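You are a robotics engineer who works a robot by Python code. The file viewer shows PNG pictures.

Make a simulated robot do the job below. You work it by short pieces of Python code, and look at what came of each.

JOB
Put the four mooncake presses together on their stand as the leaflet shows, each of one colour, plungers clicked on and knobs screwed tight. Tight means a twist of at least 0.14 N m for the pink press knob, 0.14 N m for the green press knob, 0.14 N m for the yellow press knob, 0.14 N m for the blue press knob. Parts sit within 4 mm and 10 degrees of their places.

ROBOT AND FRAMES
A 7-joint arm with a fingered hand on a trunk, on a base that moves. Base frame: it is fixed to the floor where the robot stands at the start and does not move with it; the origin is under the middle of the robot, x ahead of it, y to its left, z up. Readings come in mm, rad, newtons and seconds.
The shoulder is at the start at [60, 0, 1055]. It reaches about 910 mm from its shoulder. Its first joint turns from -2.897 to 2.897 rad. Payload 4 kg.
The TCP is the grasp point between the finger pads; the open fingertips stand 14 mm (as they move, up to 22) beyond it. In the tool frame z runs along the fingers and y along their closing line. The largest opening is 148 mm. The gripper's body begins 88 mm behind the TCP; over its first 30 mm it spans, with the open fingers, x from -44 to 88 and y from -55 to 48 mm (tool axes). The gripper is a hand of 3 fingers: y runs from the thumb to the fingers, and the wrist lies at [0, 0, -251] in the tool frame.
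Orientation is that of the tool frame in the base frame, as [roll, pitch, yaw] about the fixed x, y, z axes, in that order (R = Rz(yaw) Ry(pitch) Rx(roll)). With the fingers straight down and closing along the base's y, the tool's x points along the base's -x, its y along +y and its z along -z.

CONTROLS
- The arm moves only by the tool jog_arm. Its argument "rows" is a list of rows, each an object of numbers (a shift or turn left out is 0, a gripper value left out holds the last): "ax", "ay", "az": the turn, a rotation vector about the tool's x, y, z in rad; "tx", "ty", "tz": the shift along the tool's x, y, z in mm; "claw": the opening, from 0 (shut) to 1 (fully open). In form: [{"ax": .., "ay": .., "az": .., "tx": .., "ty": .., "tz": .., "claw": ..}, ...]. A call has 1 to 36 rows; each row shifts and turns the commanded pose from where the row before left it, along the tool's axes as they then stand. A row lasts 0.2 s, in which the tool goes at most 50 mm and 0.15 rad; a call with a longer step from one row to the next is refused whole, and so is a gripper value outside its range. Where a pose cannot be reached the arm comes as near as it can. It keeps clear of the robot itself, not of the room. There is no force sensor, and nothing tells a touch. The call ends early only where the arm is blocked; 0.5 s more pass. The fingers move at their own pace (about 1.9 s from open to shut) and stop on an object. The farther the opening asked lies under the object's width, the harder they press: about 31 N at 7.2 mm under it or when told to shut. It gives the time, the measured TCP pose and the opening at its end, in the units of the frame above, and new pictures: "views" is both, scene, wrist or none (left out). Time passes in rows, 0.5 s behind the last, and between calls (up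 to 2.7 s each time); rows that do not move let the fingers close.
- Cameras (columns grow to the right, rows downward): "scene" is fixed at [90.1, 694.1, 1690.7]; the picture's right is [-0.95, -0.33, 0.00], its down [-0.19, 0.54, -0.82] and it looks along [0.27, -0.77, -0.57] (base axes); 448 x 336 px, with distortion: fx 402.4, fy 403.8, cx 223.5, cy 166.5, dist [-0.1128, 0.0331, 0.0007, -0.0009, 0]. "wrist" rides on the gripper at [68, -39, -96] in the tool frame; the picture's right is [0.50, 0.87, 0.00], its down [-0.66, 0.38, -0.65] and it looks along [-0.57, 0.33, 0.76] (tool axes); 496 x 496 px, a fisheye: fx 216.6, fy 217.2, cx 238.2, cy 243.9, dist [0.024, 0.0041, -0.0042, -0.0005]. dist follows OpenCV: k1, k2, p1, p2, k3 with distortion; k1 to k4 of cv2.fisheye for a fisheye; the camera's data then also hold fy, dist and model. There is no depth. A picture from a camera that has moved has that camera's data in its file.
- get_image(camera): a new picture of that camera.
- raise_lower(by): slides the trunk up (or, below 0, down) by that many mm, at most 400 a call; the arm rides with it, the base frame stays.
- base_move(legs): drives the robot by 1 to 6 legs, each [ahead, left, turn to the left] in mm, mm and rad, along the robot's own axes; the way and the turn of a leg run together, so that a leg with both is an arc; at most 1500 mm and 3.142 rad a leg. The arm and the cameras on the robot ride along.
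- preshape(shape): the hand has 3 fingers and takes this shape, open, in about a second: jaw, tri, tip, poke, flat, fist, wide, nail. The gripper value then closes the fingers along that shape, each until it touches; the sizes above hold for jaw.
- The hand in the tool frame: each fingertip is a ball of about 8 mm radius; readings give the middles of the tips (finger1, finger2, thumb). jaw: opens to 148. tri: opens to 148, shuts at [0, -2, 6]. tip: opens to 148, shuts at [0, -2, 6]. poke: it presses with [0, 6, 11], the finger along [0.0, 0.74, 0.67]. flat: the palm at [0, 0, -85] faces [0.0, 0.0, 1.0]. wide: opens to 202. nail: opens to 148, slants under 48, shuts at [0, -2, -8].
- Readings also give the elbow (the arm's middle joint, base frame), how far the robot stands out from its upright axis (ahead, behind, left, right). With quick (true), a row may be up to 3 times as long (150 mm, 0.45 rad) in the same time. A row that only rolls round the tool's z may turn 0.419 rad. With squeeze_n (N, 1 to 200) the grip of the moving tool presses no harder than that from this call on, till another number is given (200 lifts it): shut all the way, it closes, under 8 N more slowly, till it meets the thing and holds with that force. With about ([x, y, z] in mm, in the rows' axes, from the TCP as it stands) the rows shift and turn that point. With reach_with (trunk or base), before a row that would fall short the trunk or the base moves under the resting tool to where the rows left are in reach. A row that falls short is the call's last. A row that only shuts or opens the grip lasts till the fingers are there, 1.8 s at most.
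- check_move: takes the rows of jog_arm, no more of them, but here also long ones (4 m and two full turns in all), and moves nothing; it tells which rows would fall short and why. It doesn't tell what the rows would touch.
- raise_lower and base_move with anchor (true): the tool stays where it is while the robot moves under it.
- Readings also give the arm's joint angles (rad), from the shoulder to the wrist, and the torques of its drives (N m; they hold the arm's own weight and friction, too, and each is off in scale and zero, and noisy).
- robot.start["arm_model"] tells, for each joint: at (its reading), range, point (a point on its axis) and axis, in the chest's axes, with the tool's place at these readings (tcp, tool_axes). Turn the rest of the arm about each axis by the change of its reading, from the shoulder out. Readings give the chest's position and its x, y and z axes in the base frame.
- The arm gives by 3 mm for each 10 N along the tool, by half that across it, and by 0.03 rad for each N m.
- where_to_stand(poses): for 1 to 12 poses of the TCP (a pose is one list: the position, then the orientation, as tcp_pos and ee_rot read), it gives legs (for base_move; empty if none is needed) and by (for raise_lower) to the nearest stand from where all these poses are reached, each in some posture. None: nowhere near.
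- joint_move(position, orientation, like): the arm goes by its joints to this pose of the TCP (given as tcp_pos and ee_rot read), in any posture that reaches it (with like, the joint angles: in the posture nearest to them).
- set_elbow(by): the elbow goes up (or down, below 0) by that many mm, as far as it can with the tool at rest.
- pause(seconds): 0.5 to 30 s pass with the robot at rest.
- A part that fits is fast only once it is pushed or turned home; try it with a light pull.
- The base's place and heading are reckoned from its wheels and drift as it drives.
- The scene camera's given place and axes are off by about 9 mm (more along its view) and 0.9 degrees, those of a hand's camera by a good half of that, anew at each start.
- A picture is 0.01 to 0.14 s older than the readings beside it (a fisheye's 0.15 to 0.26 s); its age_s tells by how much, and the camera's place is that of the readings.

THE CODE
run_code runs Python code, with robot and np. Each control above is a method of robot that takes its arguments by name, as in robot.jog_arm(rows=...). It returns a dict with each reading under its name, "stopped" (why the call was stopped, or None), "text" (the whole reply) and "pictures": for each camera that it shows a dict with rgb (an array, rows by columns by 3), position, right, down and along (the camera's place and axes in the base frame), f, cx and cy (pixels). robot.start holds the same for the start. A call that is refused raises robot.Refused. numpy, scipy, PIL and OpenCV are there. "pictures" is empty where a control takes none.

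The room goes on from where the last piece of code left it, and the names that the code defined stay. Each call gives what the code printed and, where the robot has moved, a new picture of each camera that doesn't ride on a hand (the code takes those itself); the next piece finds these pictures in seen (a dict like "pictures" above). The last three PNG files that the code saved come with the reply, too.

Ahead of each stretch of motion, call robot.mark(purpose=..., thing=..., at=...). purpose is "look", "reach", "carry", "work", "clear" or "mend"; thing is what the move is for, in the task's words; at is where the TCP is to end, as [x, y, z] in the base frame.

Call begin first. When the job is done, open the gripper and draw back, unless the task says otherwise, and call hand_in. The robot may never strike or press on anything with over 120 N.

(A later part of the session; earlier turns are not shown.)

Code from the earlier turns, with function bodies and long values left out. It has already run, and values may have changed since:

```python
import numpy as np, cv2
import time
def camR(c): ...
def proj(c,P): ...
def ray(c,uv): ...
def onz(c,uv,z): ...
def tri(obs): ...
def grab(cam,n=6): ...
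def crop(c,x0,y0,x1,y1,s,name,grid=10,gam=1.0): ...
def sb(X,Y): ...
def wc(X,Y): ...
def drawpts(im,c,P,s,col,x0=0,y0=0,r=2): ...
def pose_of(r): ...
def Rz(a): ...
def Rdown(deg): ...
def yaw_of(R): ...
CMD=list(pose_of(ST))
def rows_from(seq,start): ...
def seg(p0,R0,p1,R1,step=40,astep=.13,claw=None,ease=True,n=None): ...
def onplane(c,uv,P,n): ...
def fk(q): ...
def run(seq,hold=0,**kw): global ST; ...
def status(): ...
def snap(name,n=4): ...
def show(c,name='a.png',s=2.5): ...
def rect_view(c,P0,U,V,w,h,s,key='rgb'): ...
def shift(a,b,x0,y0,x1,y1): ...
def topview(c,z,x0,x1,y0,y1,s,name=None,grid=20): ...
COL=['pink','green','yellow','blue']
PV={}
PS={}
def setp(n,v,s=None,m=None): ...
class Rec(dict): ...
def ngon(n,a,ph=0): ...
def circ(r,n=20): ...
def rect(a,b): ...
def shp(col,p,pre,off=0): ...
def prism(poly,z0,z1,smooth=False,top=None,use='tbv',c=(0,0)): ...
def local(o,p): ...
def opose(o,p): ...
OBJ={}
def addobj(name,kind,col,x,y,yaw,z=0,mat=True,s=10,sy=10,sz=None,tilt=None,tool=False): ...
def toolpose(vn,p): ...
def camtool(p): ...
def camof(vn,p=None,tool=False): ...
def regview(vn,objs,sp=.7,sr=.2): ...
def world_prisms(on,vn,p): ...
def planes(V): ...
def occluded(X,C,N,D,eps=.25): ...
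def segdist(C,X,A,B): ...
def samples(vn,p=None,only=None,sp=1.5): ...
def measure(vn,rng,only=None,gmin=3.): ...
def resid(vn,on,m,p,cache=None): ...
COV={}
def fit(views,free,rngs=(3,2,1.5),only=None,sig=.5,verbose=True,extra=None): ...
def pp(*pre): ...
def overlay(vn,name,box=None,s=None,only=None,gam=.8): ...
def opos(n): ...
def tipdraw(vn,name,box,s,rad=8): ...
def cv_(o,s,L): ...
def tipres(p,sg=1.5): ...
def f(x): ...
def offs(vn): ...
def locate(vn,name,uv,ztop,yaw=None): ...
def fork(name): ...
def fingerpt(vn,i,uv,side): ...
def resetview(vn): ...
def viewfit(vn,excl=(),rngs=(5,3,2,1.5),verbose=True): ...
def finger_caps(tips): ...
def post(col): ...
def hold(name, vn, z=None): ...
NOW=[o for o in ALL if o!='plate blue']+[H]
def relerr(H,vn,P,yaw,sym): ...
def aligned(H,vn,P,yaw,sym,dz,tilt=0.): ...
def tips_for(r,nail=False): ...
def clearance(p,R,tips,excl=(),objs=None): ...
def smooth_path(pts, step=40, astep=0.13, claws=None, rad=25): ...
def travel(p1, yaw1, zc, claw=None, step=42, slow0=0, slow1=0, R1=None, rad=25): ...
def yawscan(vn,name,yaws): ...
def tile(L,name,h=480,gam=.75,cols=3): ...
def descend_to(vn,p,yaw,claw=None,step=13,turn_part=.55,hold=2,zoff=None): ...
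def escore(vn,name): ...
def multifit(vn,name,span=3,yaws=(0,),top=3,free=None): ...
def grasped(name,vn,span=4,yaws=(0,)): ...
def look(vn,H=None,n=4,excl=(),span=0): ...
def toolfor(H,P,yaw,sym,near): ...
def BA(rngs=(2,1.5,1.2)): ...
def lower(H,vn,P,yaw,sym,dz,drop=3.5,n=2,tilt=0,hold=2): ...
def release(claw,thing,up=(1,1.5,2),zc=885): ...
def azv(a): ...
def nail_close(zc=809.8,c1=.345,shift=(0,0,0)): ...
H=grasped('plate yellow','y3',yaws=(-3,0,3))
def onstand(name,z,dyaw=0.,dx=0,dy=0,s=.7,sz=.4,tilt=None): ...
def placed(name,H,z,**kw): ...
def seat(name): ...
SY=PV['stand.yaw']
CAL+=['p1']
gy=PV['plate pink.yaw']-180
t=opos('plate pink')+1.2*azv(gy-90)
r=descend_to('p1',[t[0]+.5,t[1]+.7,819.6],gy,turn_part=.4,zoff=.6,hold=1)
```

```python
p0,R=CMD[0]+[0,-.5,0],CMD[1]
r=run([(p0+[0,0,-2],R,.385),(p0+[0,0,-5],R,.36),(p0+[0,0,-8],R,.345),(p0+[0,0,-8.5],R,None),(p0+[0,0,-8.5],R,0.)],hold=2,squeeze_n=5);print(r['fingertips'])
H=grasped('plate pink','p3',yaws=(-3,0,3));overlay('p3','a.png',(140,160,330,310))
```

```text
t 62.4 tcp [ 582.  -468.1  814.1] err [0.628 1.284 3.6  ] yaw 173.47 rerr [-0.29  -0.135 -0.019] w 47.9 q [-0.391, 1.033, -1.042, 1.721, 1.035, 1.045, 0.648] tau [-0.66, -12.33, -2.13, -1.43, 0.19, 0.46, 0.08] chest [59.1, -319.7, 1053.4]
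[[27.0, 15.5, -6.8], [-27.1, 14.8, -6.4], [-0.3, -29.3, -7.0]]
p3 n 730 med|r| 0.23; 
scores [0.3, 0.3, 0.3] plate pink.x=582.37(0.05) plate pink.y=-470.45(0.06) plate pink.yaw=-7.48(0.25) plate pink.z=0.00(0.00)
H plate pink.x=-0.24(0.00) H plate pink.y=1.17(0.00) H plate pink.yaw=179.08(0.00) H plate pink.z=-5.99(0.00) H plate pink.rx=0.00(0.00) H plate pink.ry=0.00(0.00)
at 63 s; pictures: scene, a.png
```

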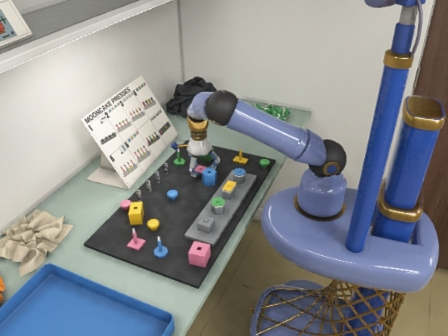

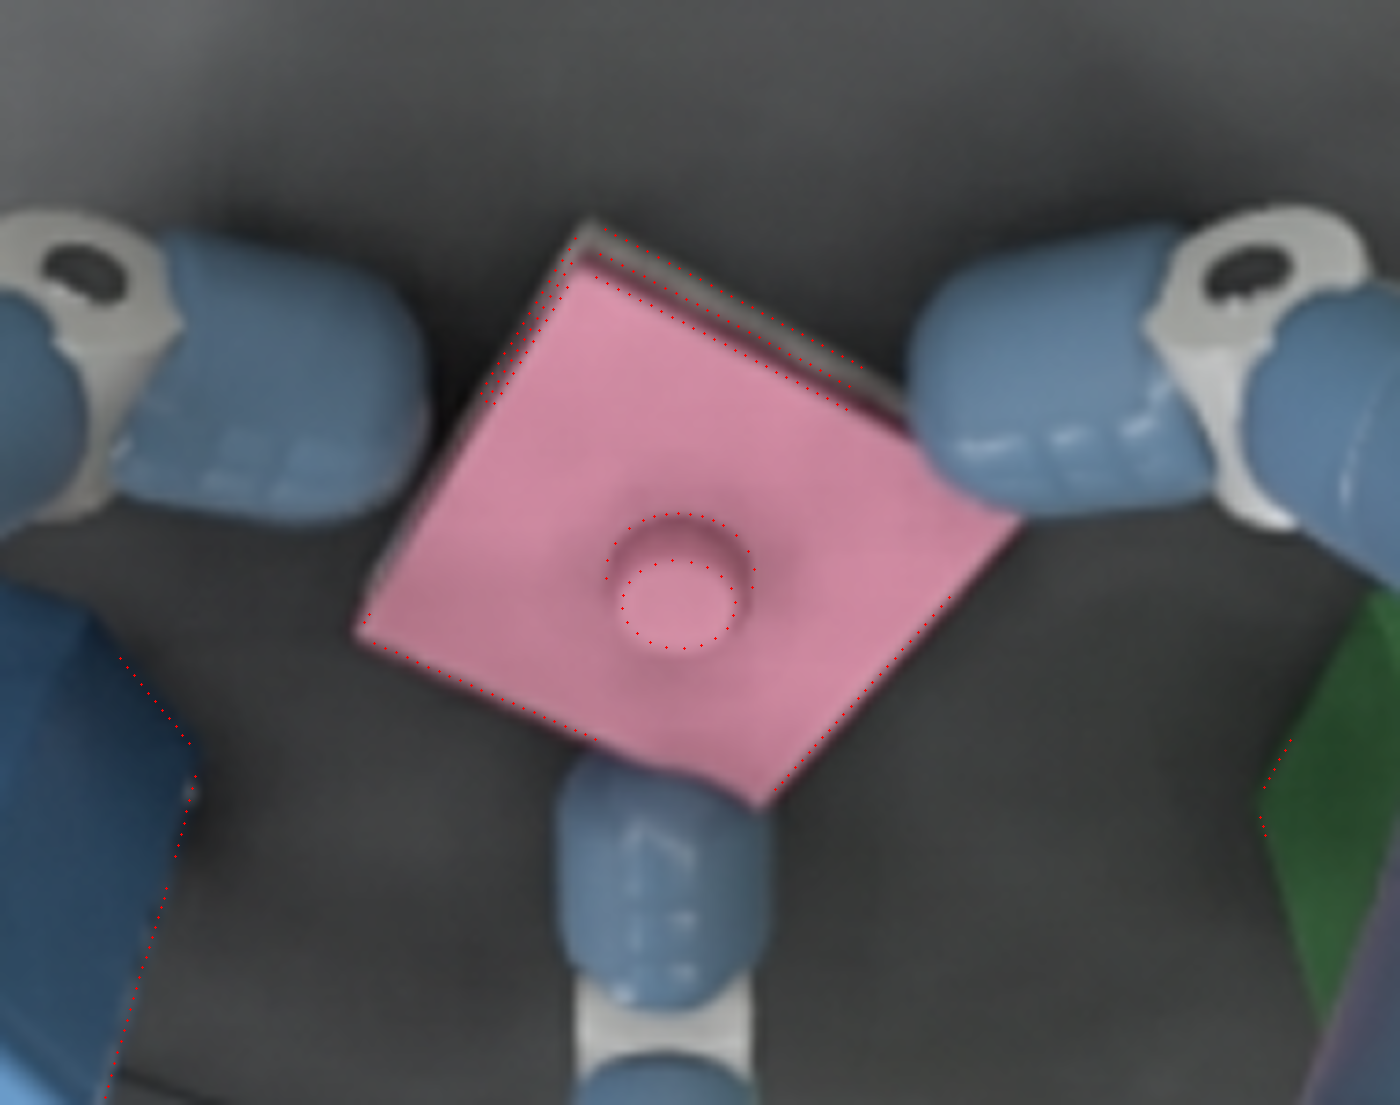

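```python
robot.mark(purpose='carry',thing='pink plate',at=list(post('pink')+[0,0,6]))
r=run([(CMD[0]+[0,0,3.2],CMD[1],None)],hold=3);print(r['fingertips'])
look('p4',H,span=1);overlay('p4','a.png',(140,160,330,310))
```

```text
t 63.6 tcp [ 581.6 -466.9  814. ] err [0.228 2.484 0.3  ] yaw 173.35 rerr [-0.163 -0.034 -0.134] w 40.9 q [-0.389, 1.03, -1.044, 1.719, 1.033, 1.047, 0.649] tau [0.33, -14.18, -4.5, -2.69, -0.05, 0.14, 0.1] chest [59.4, -319.6, 1053.5]
[[27.0, 13.6, -7.3], [-27.6, 13.9, -7.0], [0.1, -29.0, -7.4]]
p4 n 741 med|r| 0.21; 
scores [0.26, 0.26, 0.53] H plate pink.x=0.55(0.33) H plate pink.y=1.03(0.18) H plate pink.yaw=180.18(0.32) H plate pink.z=-5.99(0.40) H plate pink.rx=3.55(0.57) H plate pink.ry=-0.51(0.50)
at 64 s; pictures: scene, a.png
```

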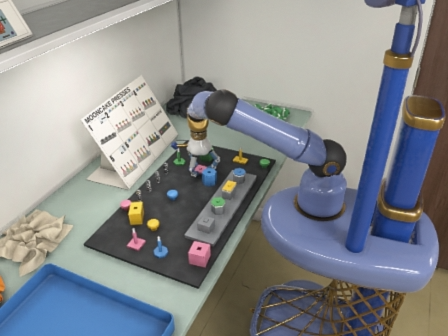

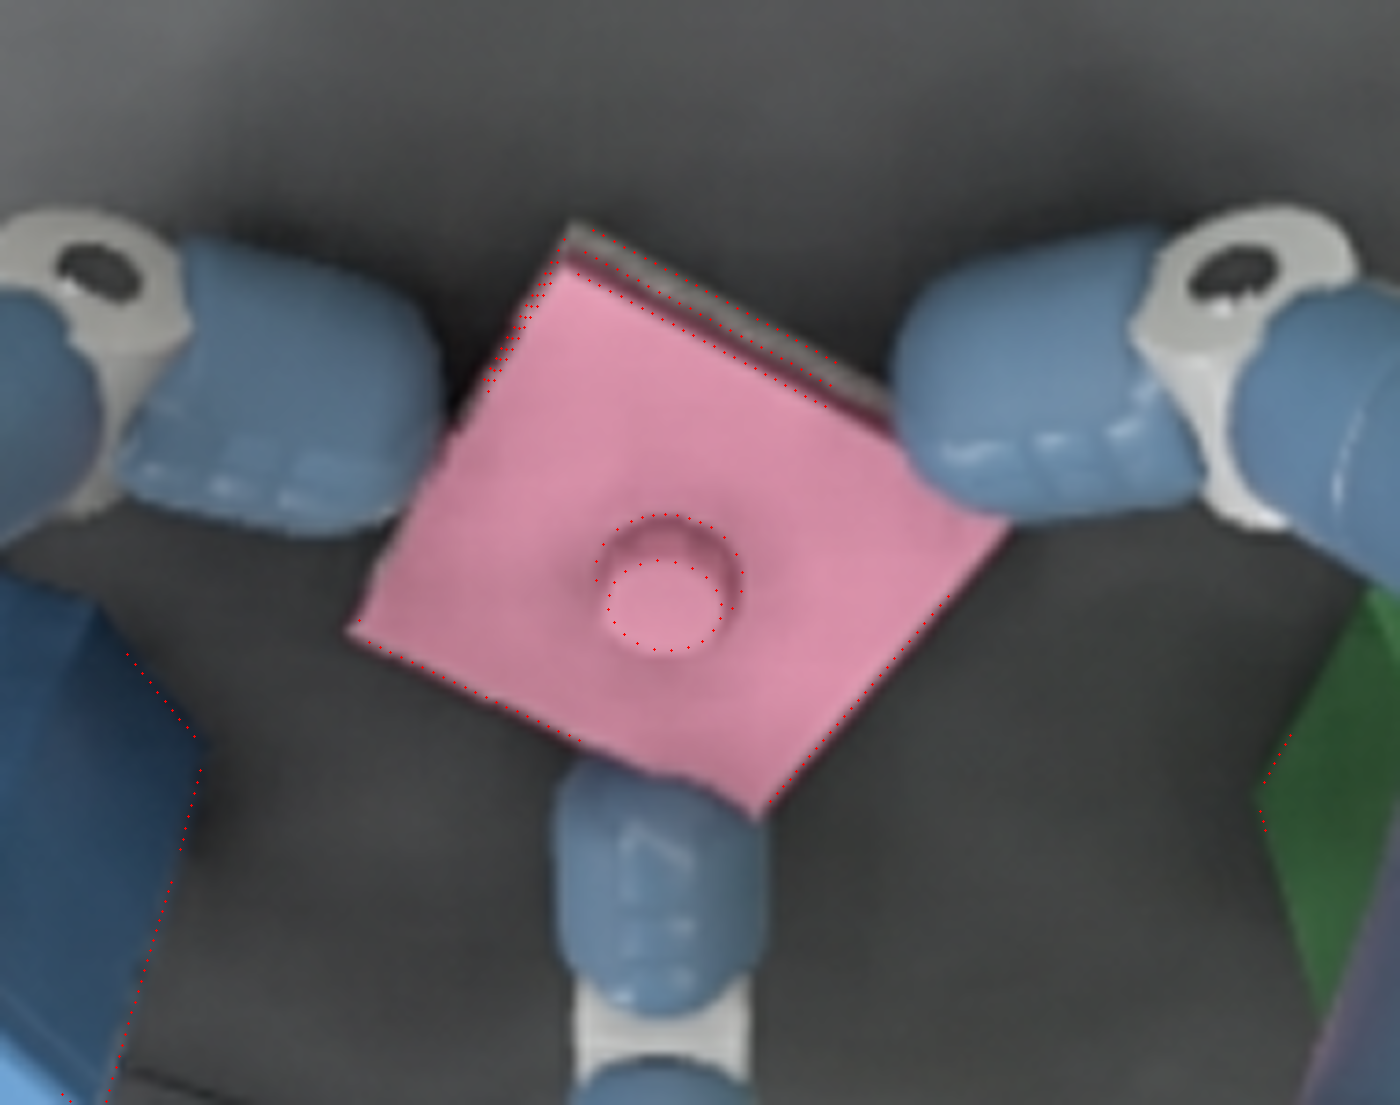

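```python
r=run(seg(*CMD,CMD[0]+[0,0,21],CMD[1],step=7,ease=False),hold=2);print(r['fingertips'])
look('p5',H,span=1);overlay('p5','a.png',(140,160,330,310))
```

```text
t 67.0 tcp [ 580.7 -468.8  836.1] err [-0.672  0.584  1.4  ] yaw 173.35 rerr [-0.176 -0.148 -0.134] w 40.9 q [-0.405, 0.993, -1.07, 1.721, 0.997, 1.075, 0.668] tau [0.36, -13.59, -4.34, -3.14, -0.11, 0.21, 0.1] chest [59.4, -319.6, 1053.5]
[[27.0, 13.6, -7.3], [-27.6, 13.9, -7.0], [0.1, -29.0, -7.4]]
p5 n 778 med|r| 0.20; 
scores [0.23, 0.23, 0.23] H plate pink.x=0.02(0.21) H plate pink.y=0.92(0.13) H plate pink.yaw=180.16(0.26) H plate pink.z=-5.74(0.27) H plate pink.rx=4.65(0.45) H plate pink.ry=0.17(0.34)
at 67 s; pictures: scene, a.png
```

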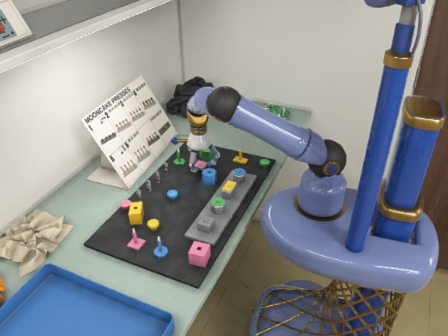

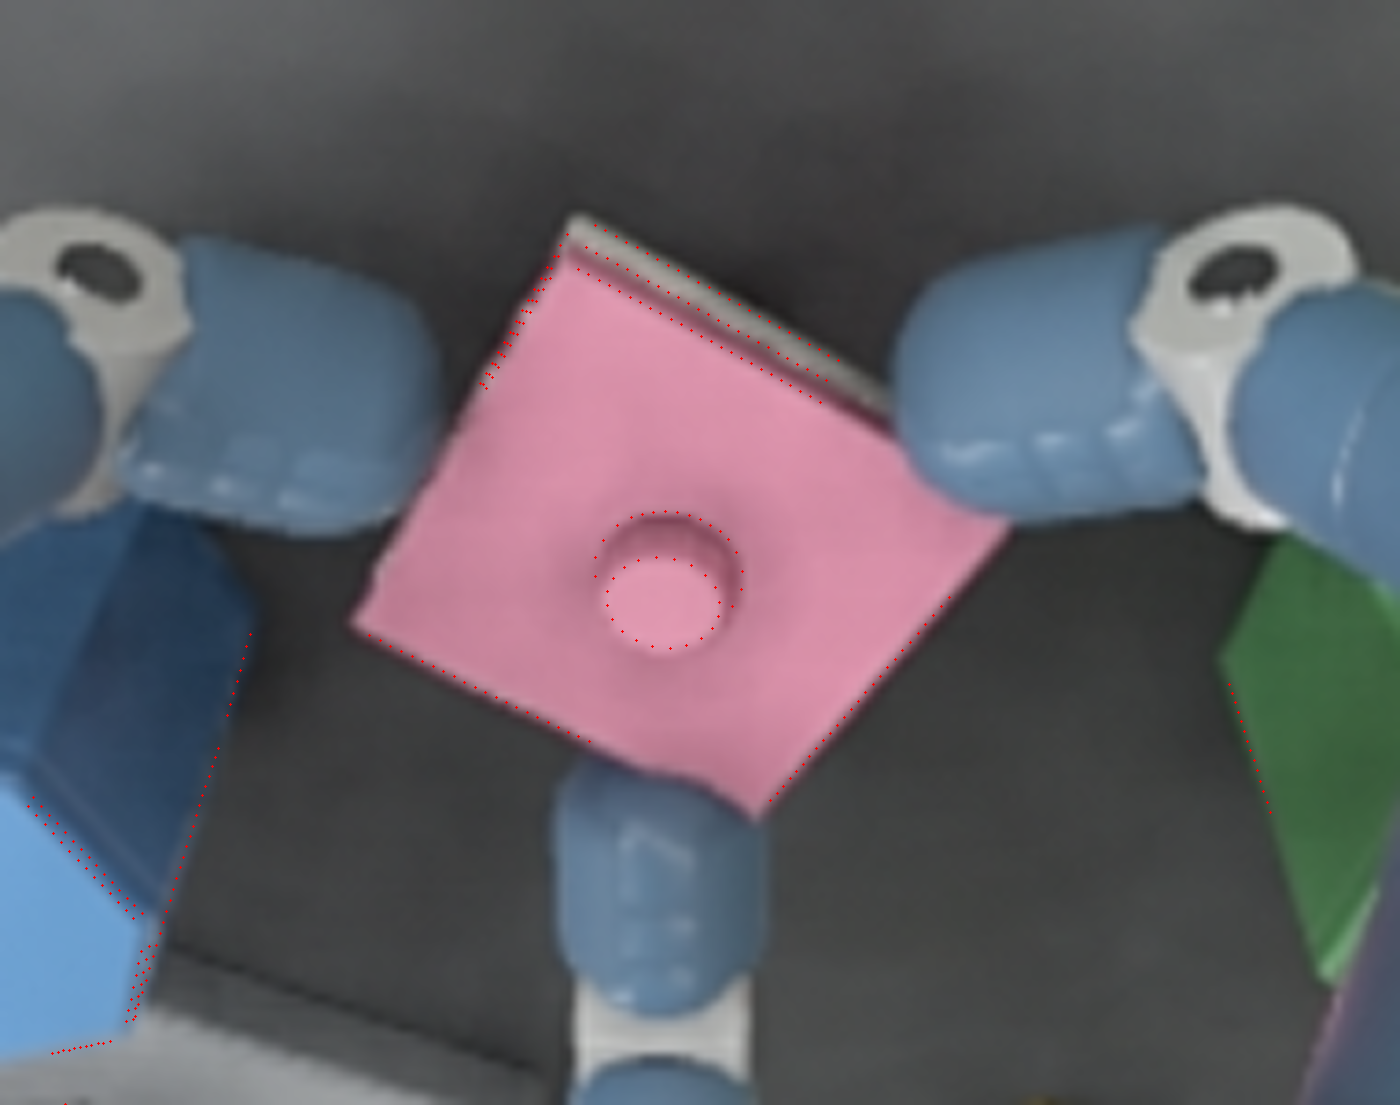

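```python
PS[H+'.rx']=6
p,y=toolfor(H,post('pink')+[0,0,13],SY,90,-185);print(p,y)
print(clearance(p-[0,0,13],Rdown(y),tips_for(37,True),['stand']))
r=run(travel(p-[0.7,.3,.6],y,886,slow0=1,rad=18,step=34),hold=3);print(r['fingertips'])
look('p6',H,span=1);relerr(H,'p6',post('pink'),SY,90);overlay('p6','a.png');overlay('p6','b.png',(160,150,330,280))
```

```text
[ 442.573 -169.039  869.179] -185.0402509453429
[(36.6, 'shell pink'), (48.5, 'plate green')]
t 72.8 tcp [ 441.7 -168.2  867.7] err [-0.173  1.139 -0.879] yaw 174.96 rerr [-0.039 -0.054 -0.002] w 41.0 q [-1.492, 0.805, -1.323, 2.21, 0.998, 0.981, 1.216] tau [0.31, -9.73, -3.75, -2.55, -0.06, 0.11, 0.04] chest [59.3, -319.4, 1054.0]
[[27.0, 13.6, -7.3], [-27.6, 13.9, -7.0], [0.1, -29.0, -7.4]]
p6 n 1106 med|r| 0.23; 
scores [0.16, 0.17, 0.47] H plate pink.x=0.09(0.20) H plate pink.y=1.59(0.12) H plate pink.yaw=179.94(0.25) H plate pink.z=-7.03(0.26) H plate pink.rx=9.11(0.47) H plate pink.ry=0.39(0.34)
part-target [-0.186 -0.288 11.124] yaw err -0.32 tilt [-8.941  0.574]
at 73 s; pictures: scene, a.png, b.png
```

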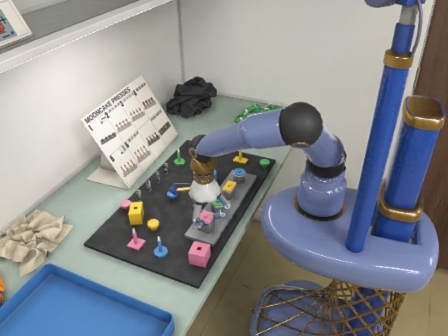

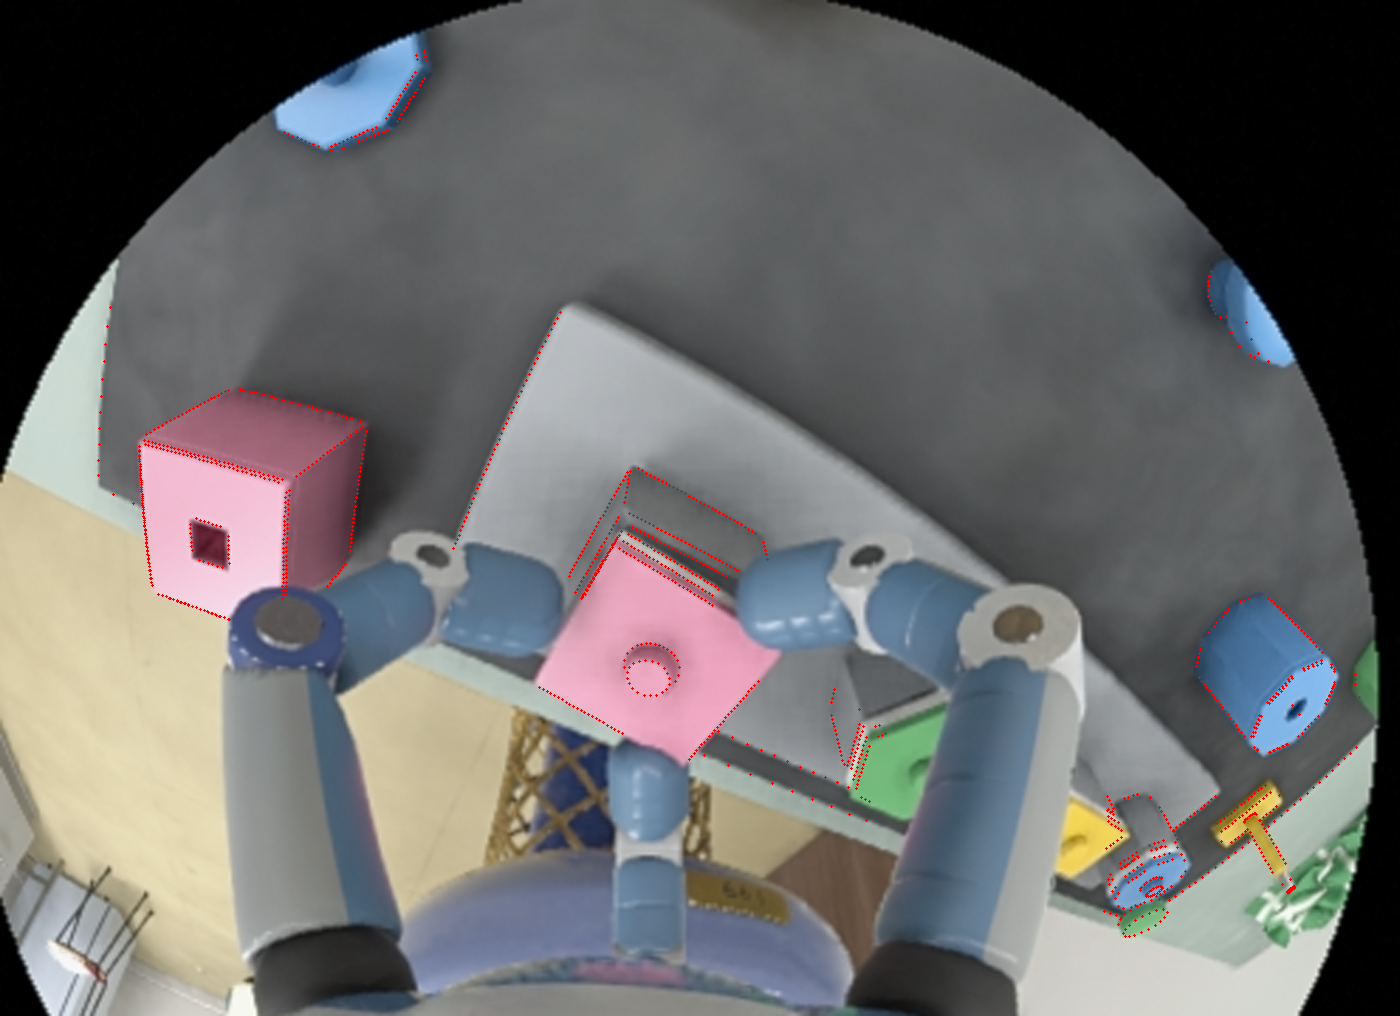

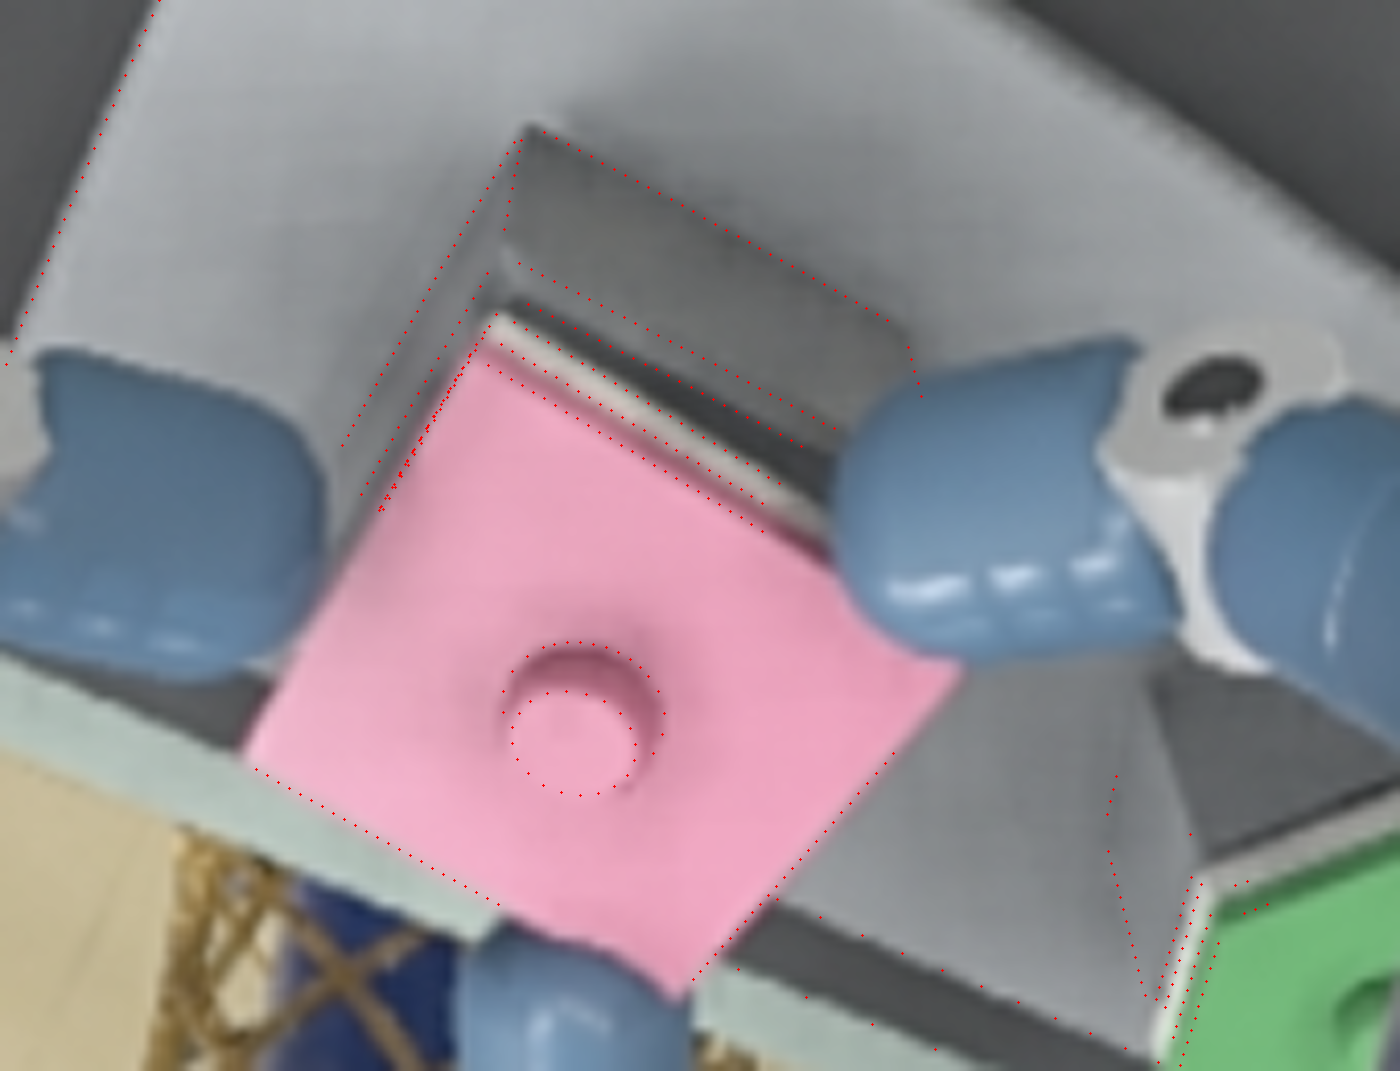

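```python
tp=toolpose('p6',PV)[0];dz=post('pink')[2]+5.3-tp[2]-.5;print(dz)
p0,R=CMD[0]+[.2,-.5,0],Rz(np.radians(.3))@CMD[1]
r=run([(p0+[0,0,dz*u],R,None) for u in (.3,.55,.75,.9,1)],hold=2);print(r['fingertips'])
setp(H+'.rx',1,4);setp(H+'.z',-5.5,1);setp(H+'.y',.8,3)
look('p7',H,span=1);relerr(H,'p7',post('pink'),SY,90);overlay('p7','b.png',(160,150,330,280))
```

```text
-13.354558042499207
t 76.6 tcp [ 441.1 -168.2  856.7] err [-0.973  1.639  1.476] yaw 175.47 rerr [-0.096 -0.05   0.214] w 41.0 q [-1.464, 0.817, -1.283, 2.218, 1.028, 0.953, 1.185] tau [-0.09, -9.35, -3.08, -2.04, -0.02, 0.16, 0.12] chest [59.3, -319.5, 1054.0]
[[27.0, 13.6, -7.3], [-27.6, 13.9, -7.0], [0.1, -29.0, -7.4]]
p7 n 1069 med|r| 0.21; 
scores [0.24, 0.28, 0.3] H plate pink.x=0.38(0.26) H plate pink.y=0.54(0.16) H plate pink.yaw=179.57(0.28) H plate pink.z=-4.38(0.33) H plate pink.rx=0.01(0.50) H plate pink.ry=-0.17(0.36)
part-target [-0.268 -0.161  1.17 ] yaw err -0.25 tilt [0.093 0.294]
at 77 s; pictures: scene, b.png
```

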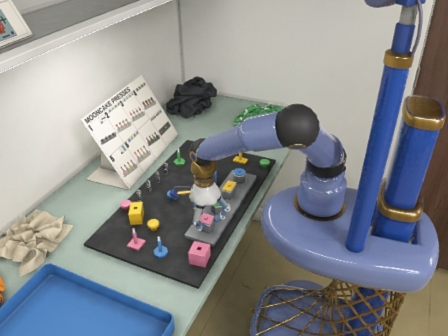

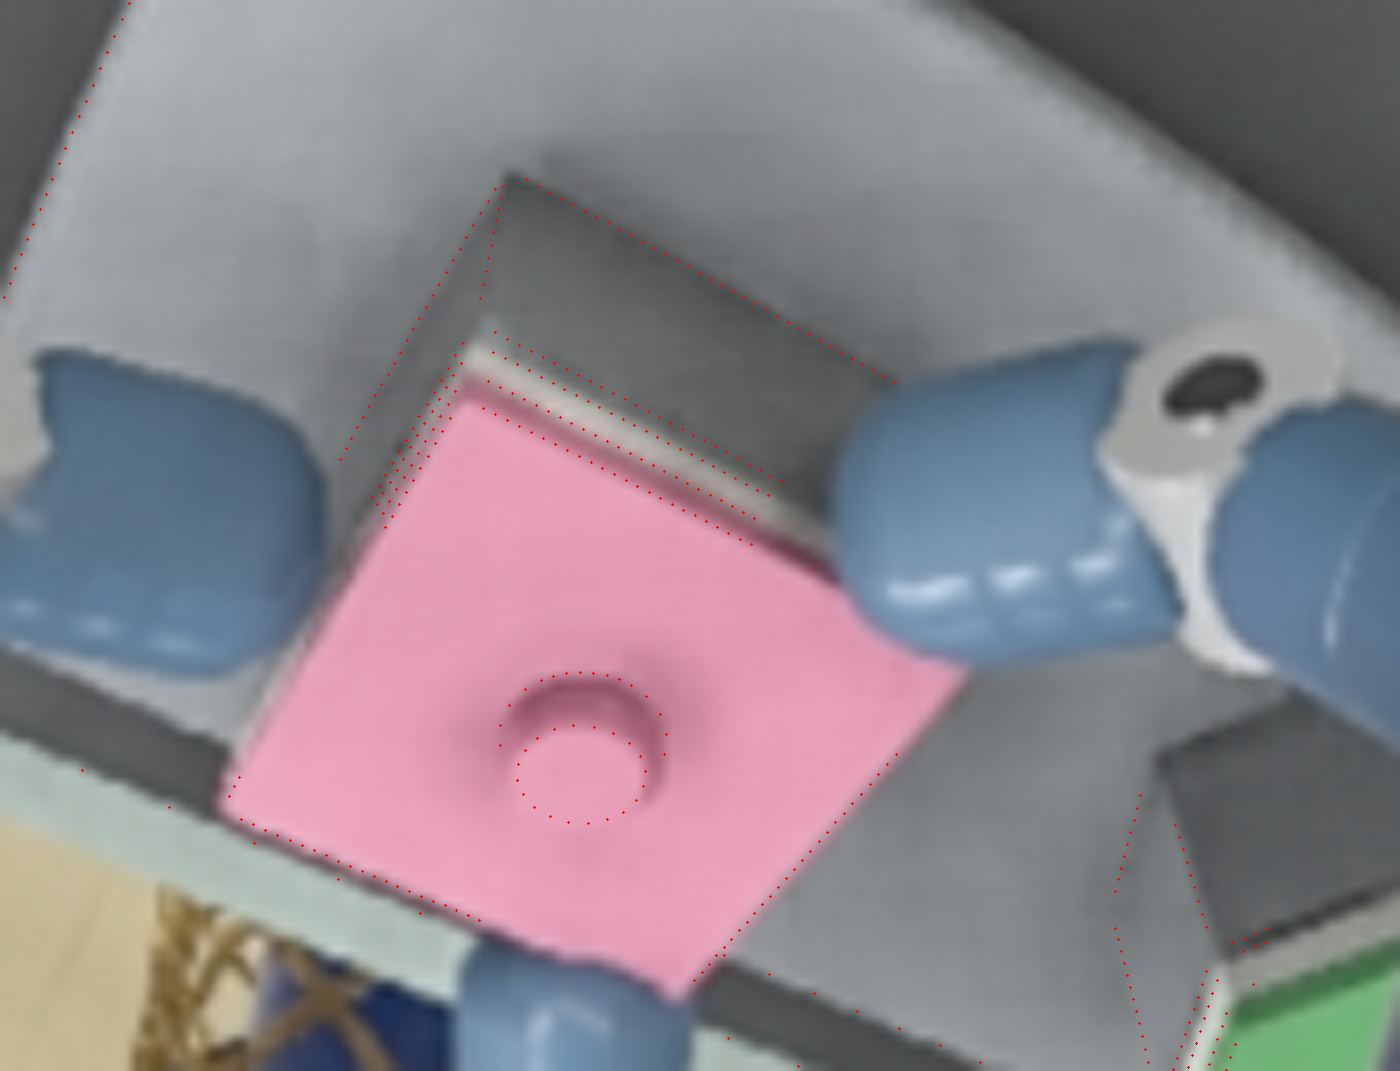

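```python
p0,R=CMD[0].copy(),CMD[1]
robot.mark(purpose='clear',thing='pink plate',at=[p0[0],p0[1],905])
r=run([(p0+[0,0,1.5],R,.42),(p0+[0,0,3],R,None),(p0+[0,0,6],R,None),(p0+[0,0,16],R,None),(p0+[0,0,34],R,None),(p0+[4,4,52],R,None)],hold=2)
placed('plate pink',H,PV['post_h'])
look('p8');fit(['p8'],['plate pink.','plate green.'],rngs=(2,1.5,1.2),only=['plate pink','plate green']);seat('plate pink');seat('plate green');overlay('p8','a.png')
ST=robot.preshape(shape='jaw')
t=opos('plunger blue');print(t)
robot.mark(purpose='reach',thing='blue plunger',at=[t[0],t[1],835])
r=run(travel([t[0]-.5,t[1]-.5,900],-170,910,claw=.24,step=24),hold=3);print(r['fingertips'])
look('u1',excl=['plunger blue']);multifit('u1','plunger blue',2,(-10,0,10));overlay('u1','b.png')
```

```text
t 78.7 tcp [ 445.1 -166.6  907. ] err [-0.973 -0.761 -0.224] yaw 175.47 rerr [-0.096 -0.05   0.214] w 61.9 q [-1.546, 0.754, -1.417, 2.164, 0.892, 1.052, 1.281] tau [0.39, -8.21, -3.39, -3.42, -0.03, 0.1, 0.08] chest [59.3, -319.5, 1054.0]
p8 n 1356 med|r| 0.26; 
p8 n 288 med|r| 0.27; 
plate pink on post: dx -0.26 dy 0.19 z-post 0.68 yaw -1.85 sd [np.float64(0.14), np.float64(0.1), np.float64(0.32), np.float64(0.27)]
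plate green on post: dx -0.18 dy -0.15 z-post 0.27 yaw 0.11 sd [np.float64(0.26), np.float64(0.29), np.float64(0.35), np.float64(1.04)]
[537.726 -39.677 807.306]
t 82.3 tcp [536.7 -40.5 898.2] err [-0.526 -0.323 -1.8  ] yaw -170.03 rerr [-0.126 -0.139 -0.031] w 36.4 q [-1.325, 0.965, -1.183, 1.602, 0.935, 1.234, 1.347] tau [0.05, -13.57, -4.55, -3.09, -0.04, 0.09, 0.1] chest [59.4, -319.4, 1054.1]
[[19.9, 12.3, 4.7], [-19.9, 11.8, 5.6], [0.2, -25.8, 4.9]]
u1 n 1275 med|r| 0.21; 
scores [0.5, 0.51, 0.52] plunger blue.x=537.75(0.09) plunger blue.y=-39.36(0.09) plunger blue.yaw=-12.14(1.21) plunger blue.z=0.00(0.00)
at 82 s; pictures: scene, a.png, b.png
```

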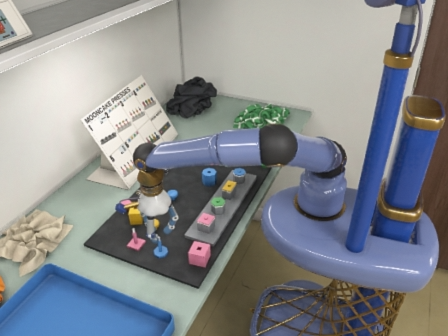

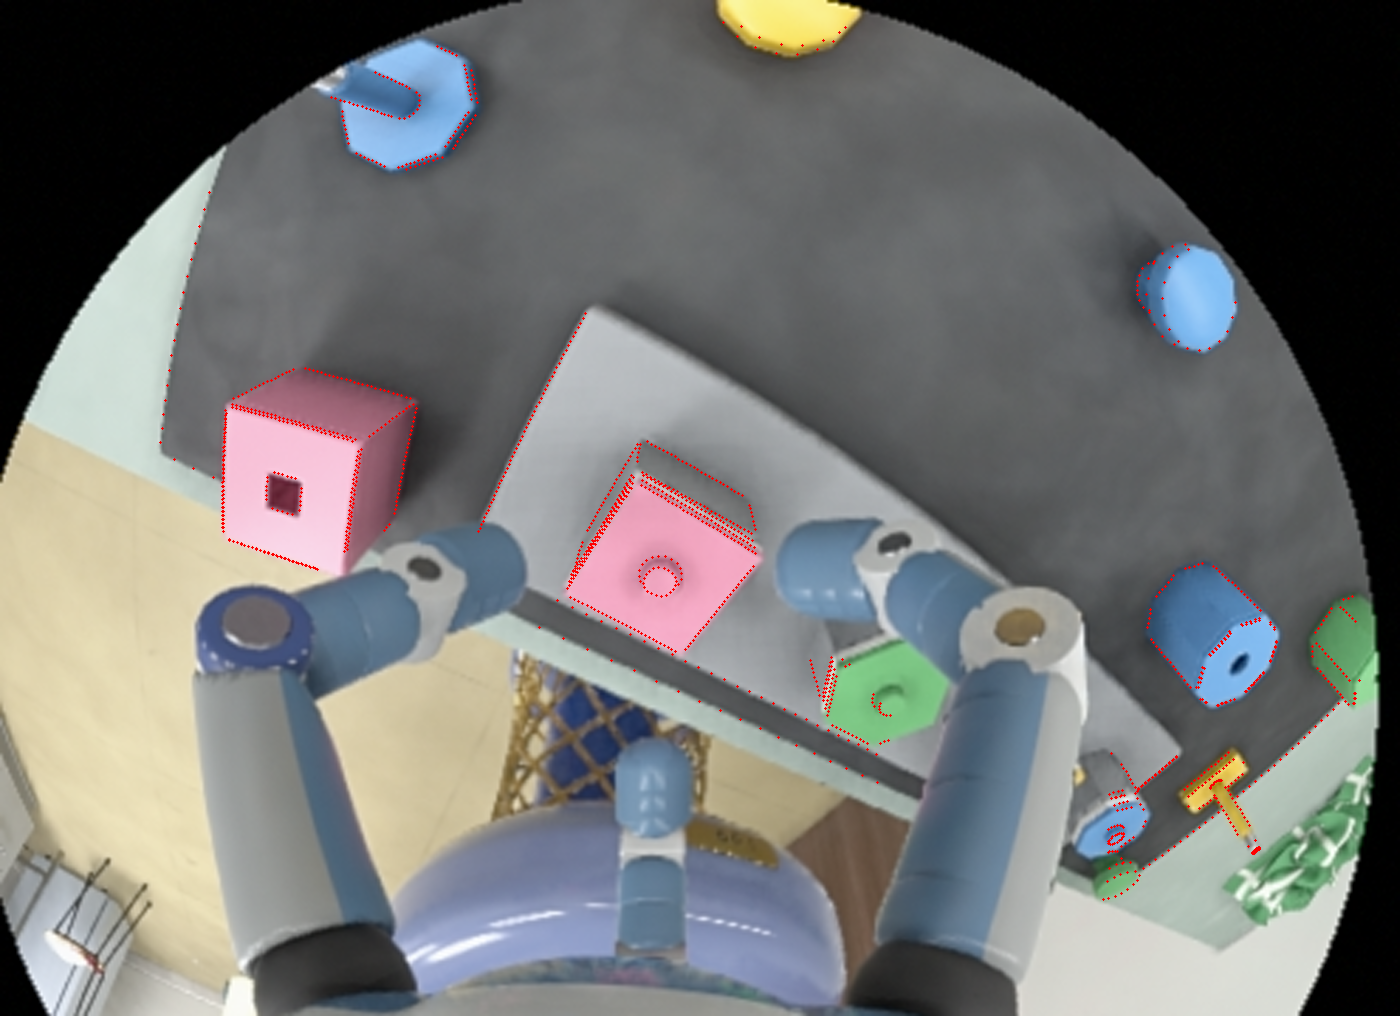

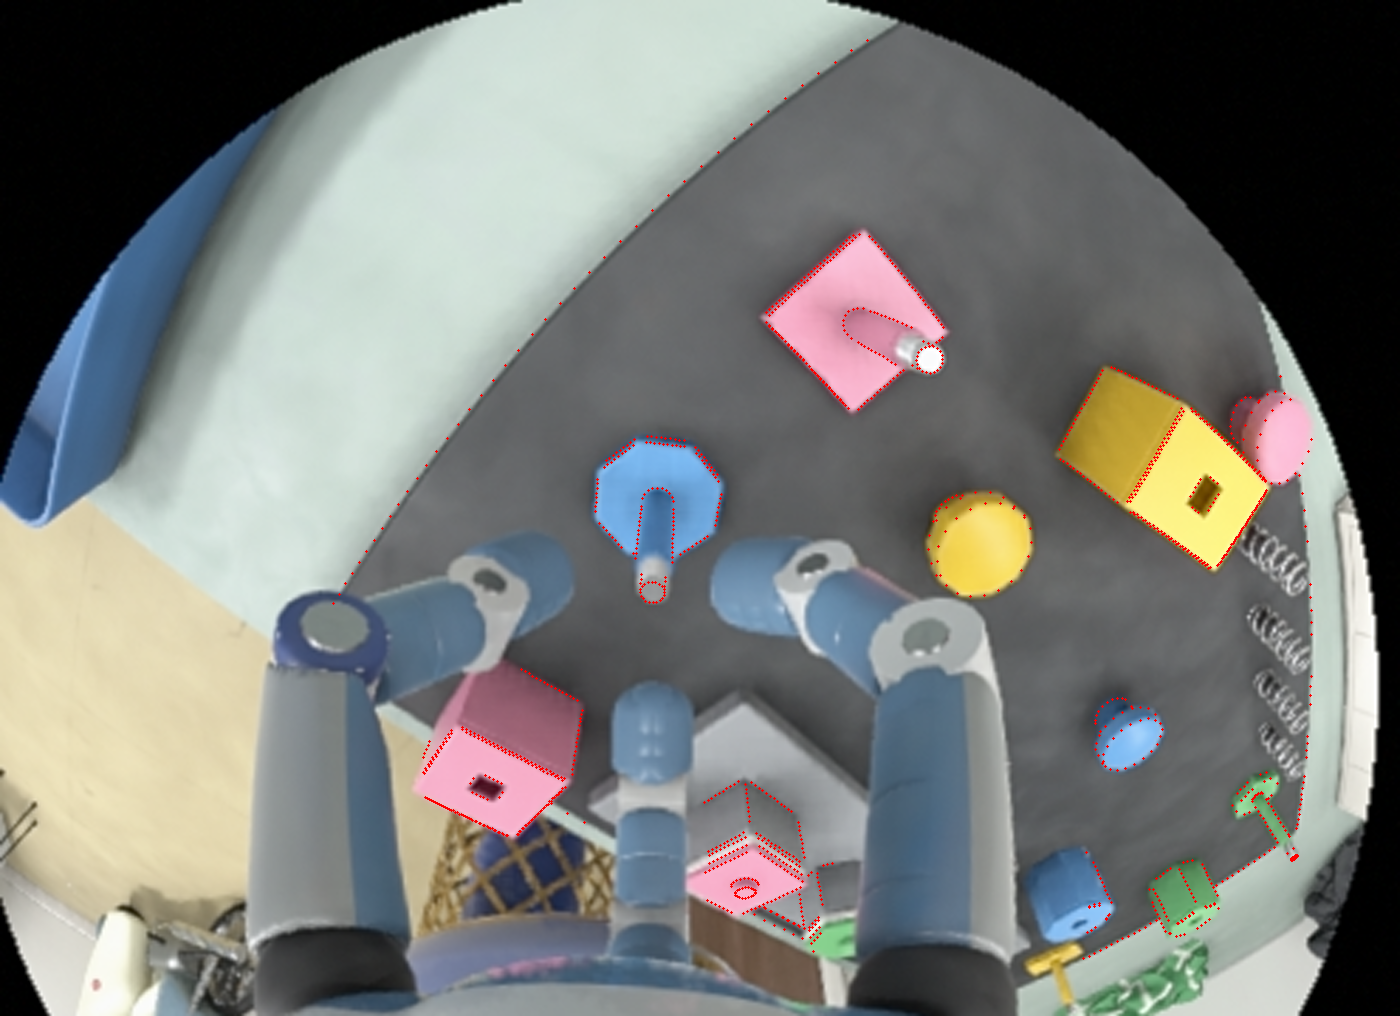

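```python
src=open('fitlib.py').read()
src=src.replace("prism(circ(p['tip_r']),p['rod_h'],p['tip_h'],True,use='tv')]","prism(circ(p['tip_rb']),p['rod_h'],p['tip_h']-1,True,use='v'),prism(circ(p['tip_rb']),p['tip_h']-1,p['tip_h'],True,top=circ(p['tip_r']),use='t')]")
open('fitlib.py','w').write(src);exec(src)
setp('tip_rb',3.9,.5)
for k,x in dict(pink=20.5,green=20.5,blue=20.5,yellow=15.45,yellowL=25.5).items(): setp('pg_'+k,x,.15);setp('pl_'+k,PV['pl_'+k],.15,x)
CAL=[c for c in CAL if c not in ('v0','b2','g4','b12')]+['p8','u1','p2']
t0=time.time();M=BA();print(time.time()-t0)
pp('cam.','mat_z','st_','post','pg_','pl_','rod','tip','sh_','hole','kn_','stand.','plunger blue.');[seat('plate '+c) for c in COL];SY=PV['stand.yaw']
overlay('u1','a.png',(190,60,360,230));overlay('p1','b.png',(280,50,400,140))
```

```text
48.22189426422119
cam.x=5.92(0.24) cam.y=2.42(0.24) cam.z=-8.10(0.58) cam.a=0.34(0.06) cam.b=0.08(0.06) cam.c=-0.49(0.08) cam.f=0.00(0.00) cam.cx=0.17(0.17) cam.cy=0.21(0.12)
mat_z=807.20(0.60)
st_a=49.52(0.09) st_b=189.31(0.17) st_t=12.50(0.09) st_sp=89.88(0.08) st_ch=0.76(0.14)
post_h=43.31(0.10) post_pink=20.30(0.04) post_green=20.42(0.05) post_yellow=15.43(0.07) post_yellowL=25.53(0.08) post_blue=20.35(0.07) post_ch=1.71(0.10) post_ci=1.87(0.05)
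pg_t=6.34(0.05) pg_pink=20.34(0.05) pg_green=20.37(0.03) pg_yellow=15.62(0.06) pg_yellowL=25.40(0.07) pg_blue=20.36(0.05)
pl_t=7.98(0.05) pl_pink=20.49(0.03) pl_green=20.48(0.03) pl_yellow=15.52(0.04) pl_yellowL=25.50(0.05) pl_blue=20.56(0.03) pl_g=4.26(0.06) pl_go=-0.03(0.03)
rod_r=5.12(0.02) rod_h=52.01(3.00)
tip_r=2.99(0.04) tip_h=63.95(0.09) tipR=10.44(0.78) tip_rb=3.93(0.04)
sh_h=44.54(0.06) sh_pink=24.03(0.05) sh_green=24.20(0.03) sh_yellow=19.52(0.05) sh_yellowL=29.24(0.05) sh_blue=24.24(0.03) sh_ch=0.10(0.02)
hole_pink=5.90(0.17) hole_green=6.08(0.03) hole_yellow=6.00(0.13) hole_blue=5.91(0.18)
kn_sr=10.49(0.07) kn_h0=14.00(3.00) kn_h1=15.53(0.12) kn_h=23.79(0.08) kn_r=18.00(0.06) kn_ch=0.23(0.06)
stand.x=431.00(0.25) stand.y=-304.21(0.26) stand.yaw=-4.91(0.06) stand.z=0.00(0.00)
plunger blue.x=537.58(0.35) plunger blue.y=-39.66(0.33) plunger blue.yaw=-11.77(0.70) plunger blue.z=0.00(0.00)
plate pink on post: dx -0.51 dy 0.32 z-post 0.61 yaw -2.32 sd [np.float64(0.12), np.float64(0.16), np.float64(0.15), np.float64(0.23)]
plate green on post: dx -0.60 dy 0.66 z-post 0.51 yaw 0.02 sd [np.float64(0.08), np.float64(0.08), np.float64(0.11), np.float64(0.29)]
plate yellow on post: dx -0.64 dy -0.70 z-post 0.37 yaw 0.76 sd [np.float64(0.57), np.float64(0.29), np.float64(0.2), np.float64(1.26)]
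plate blue on post: dx -0.40 dy -0.60 z-post 0.76 yaw -0.87 sd [np.float64(0.19), np.float64(0.22), np.float64(0.13), np.float64(1.47)]
at 82 s; pictures: a.png, b.png
```

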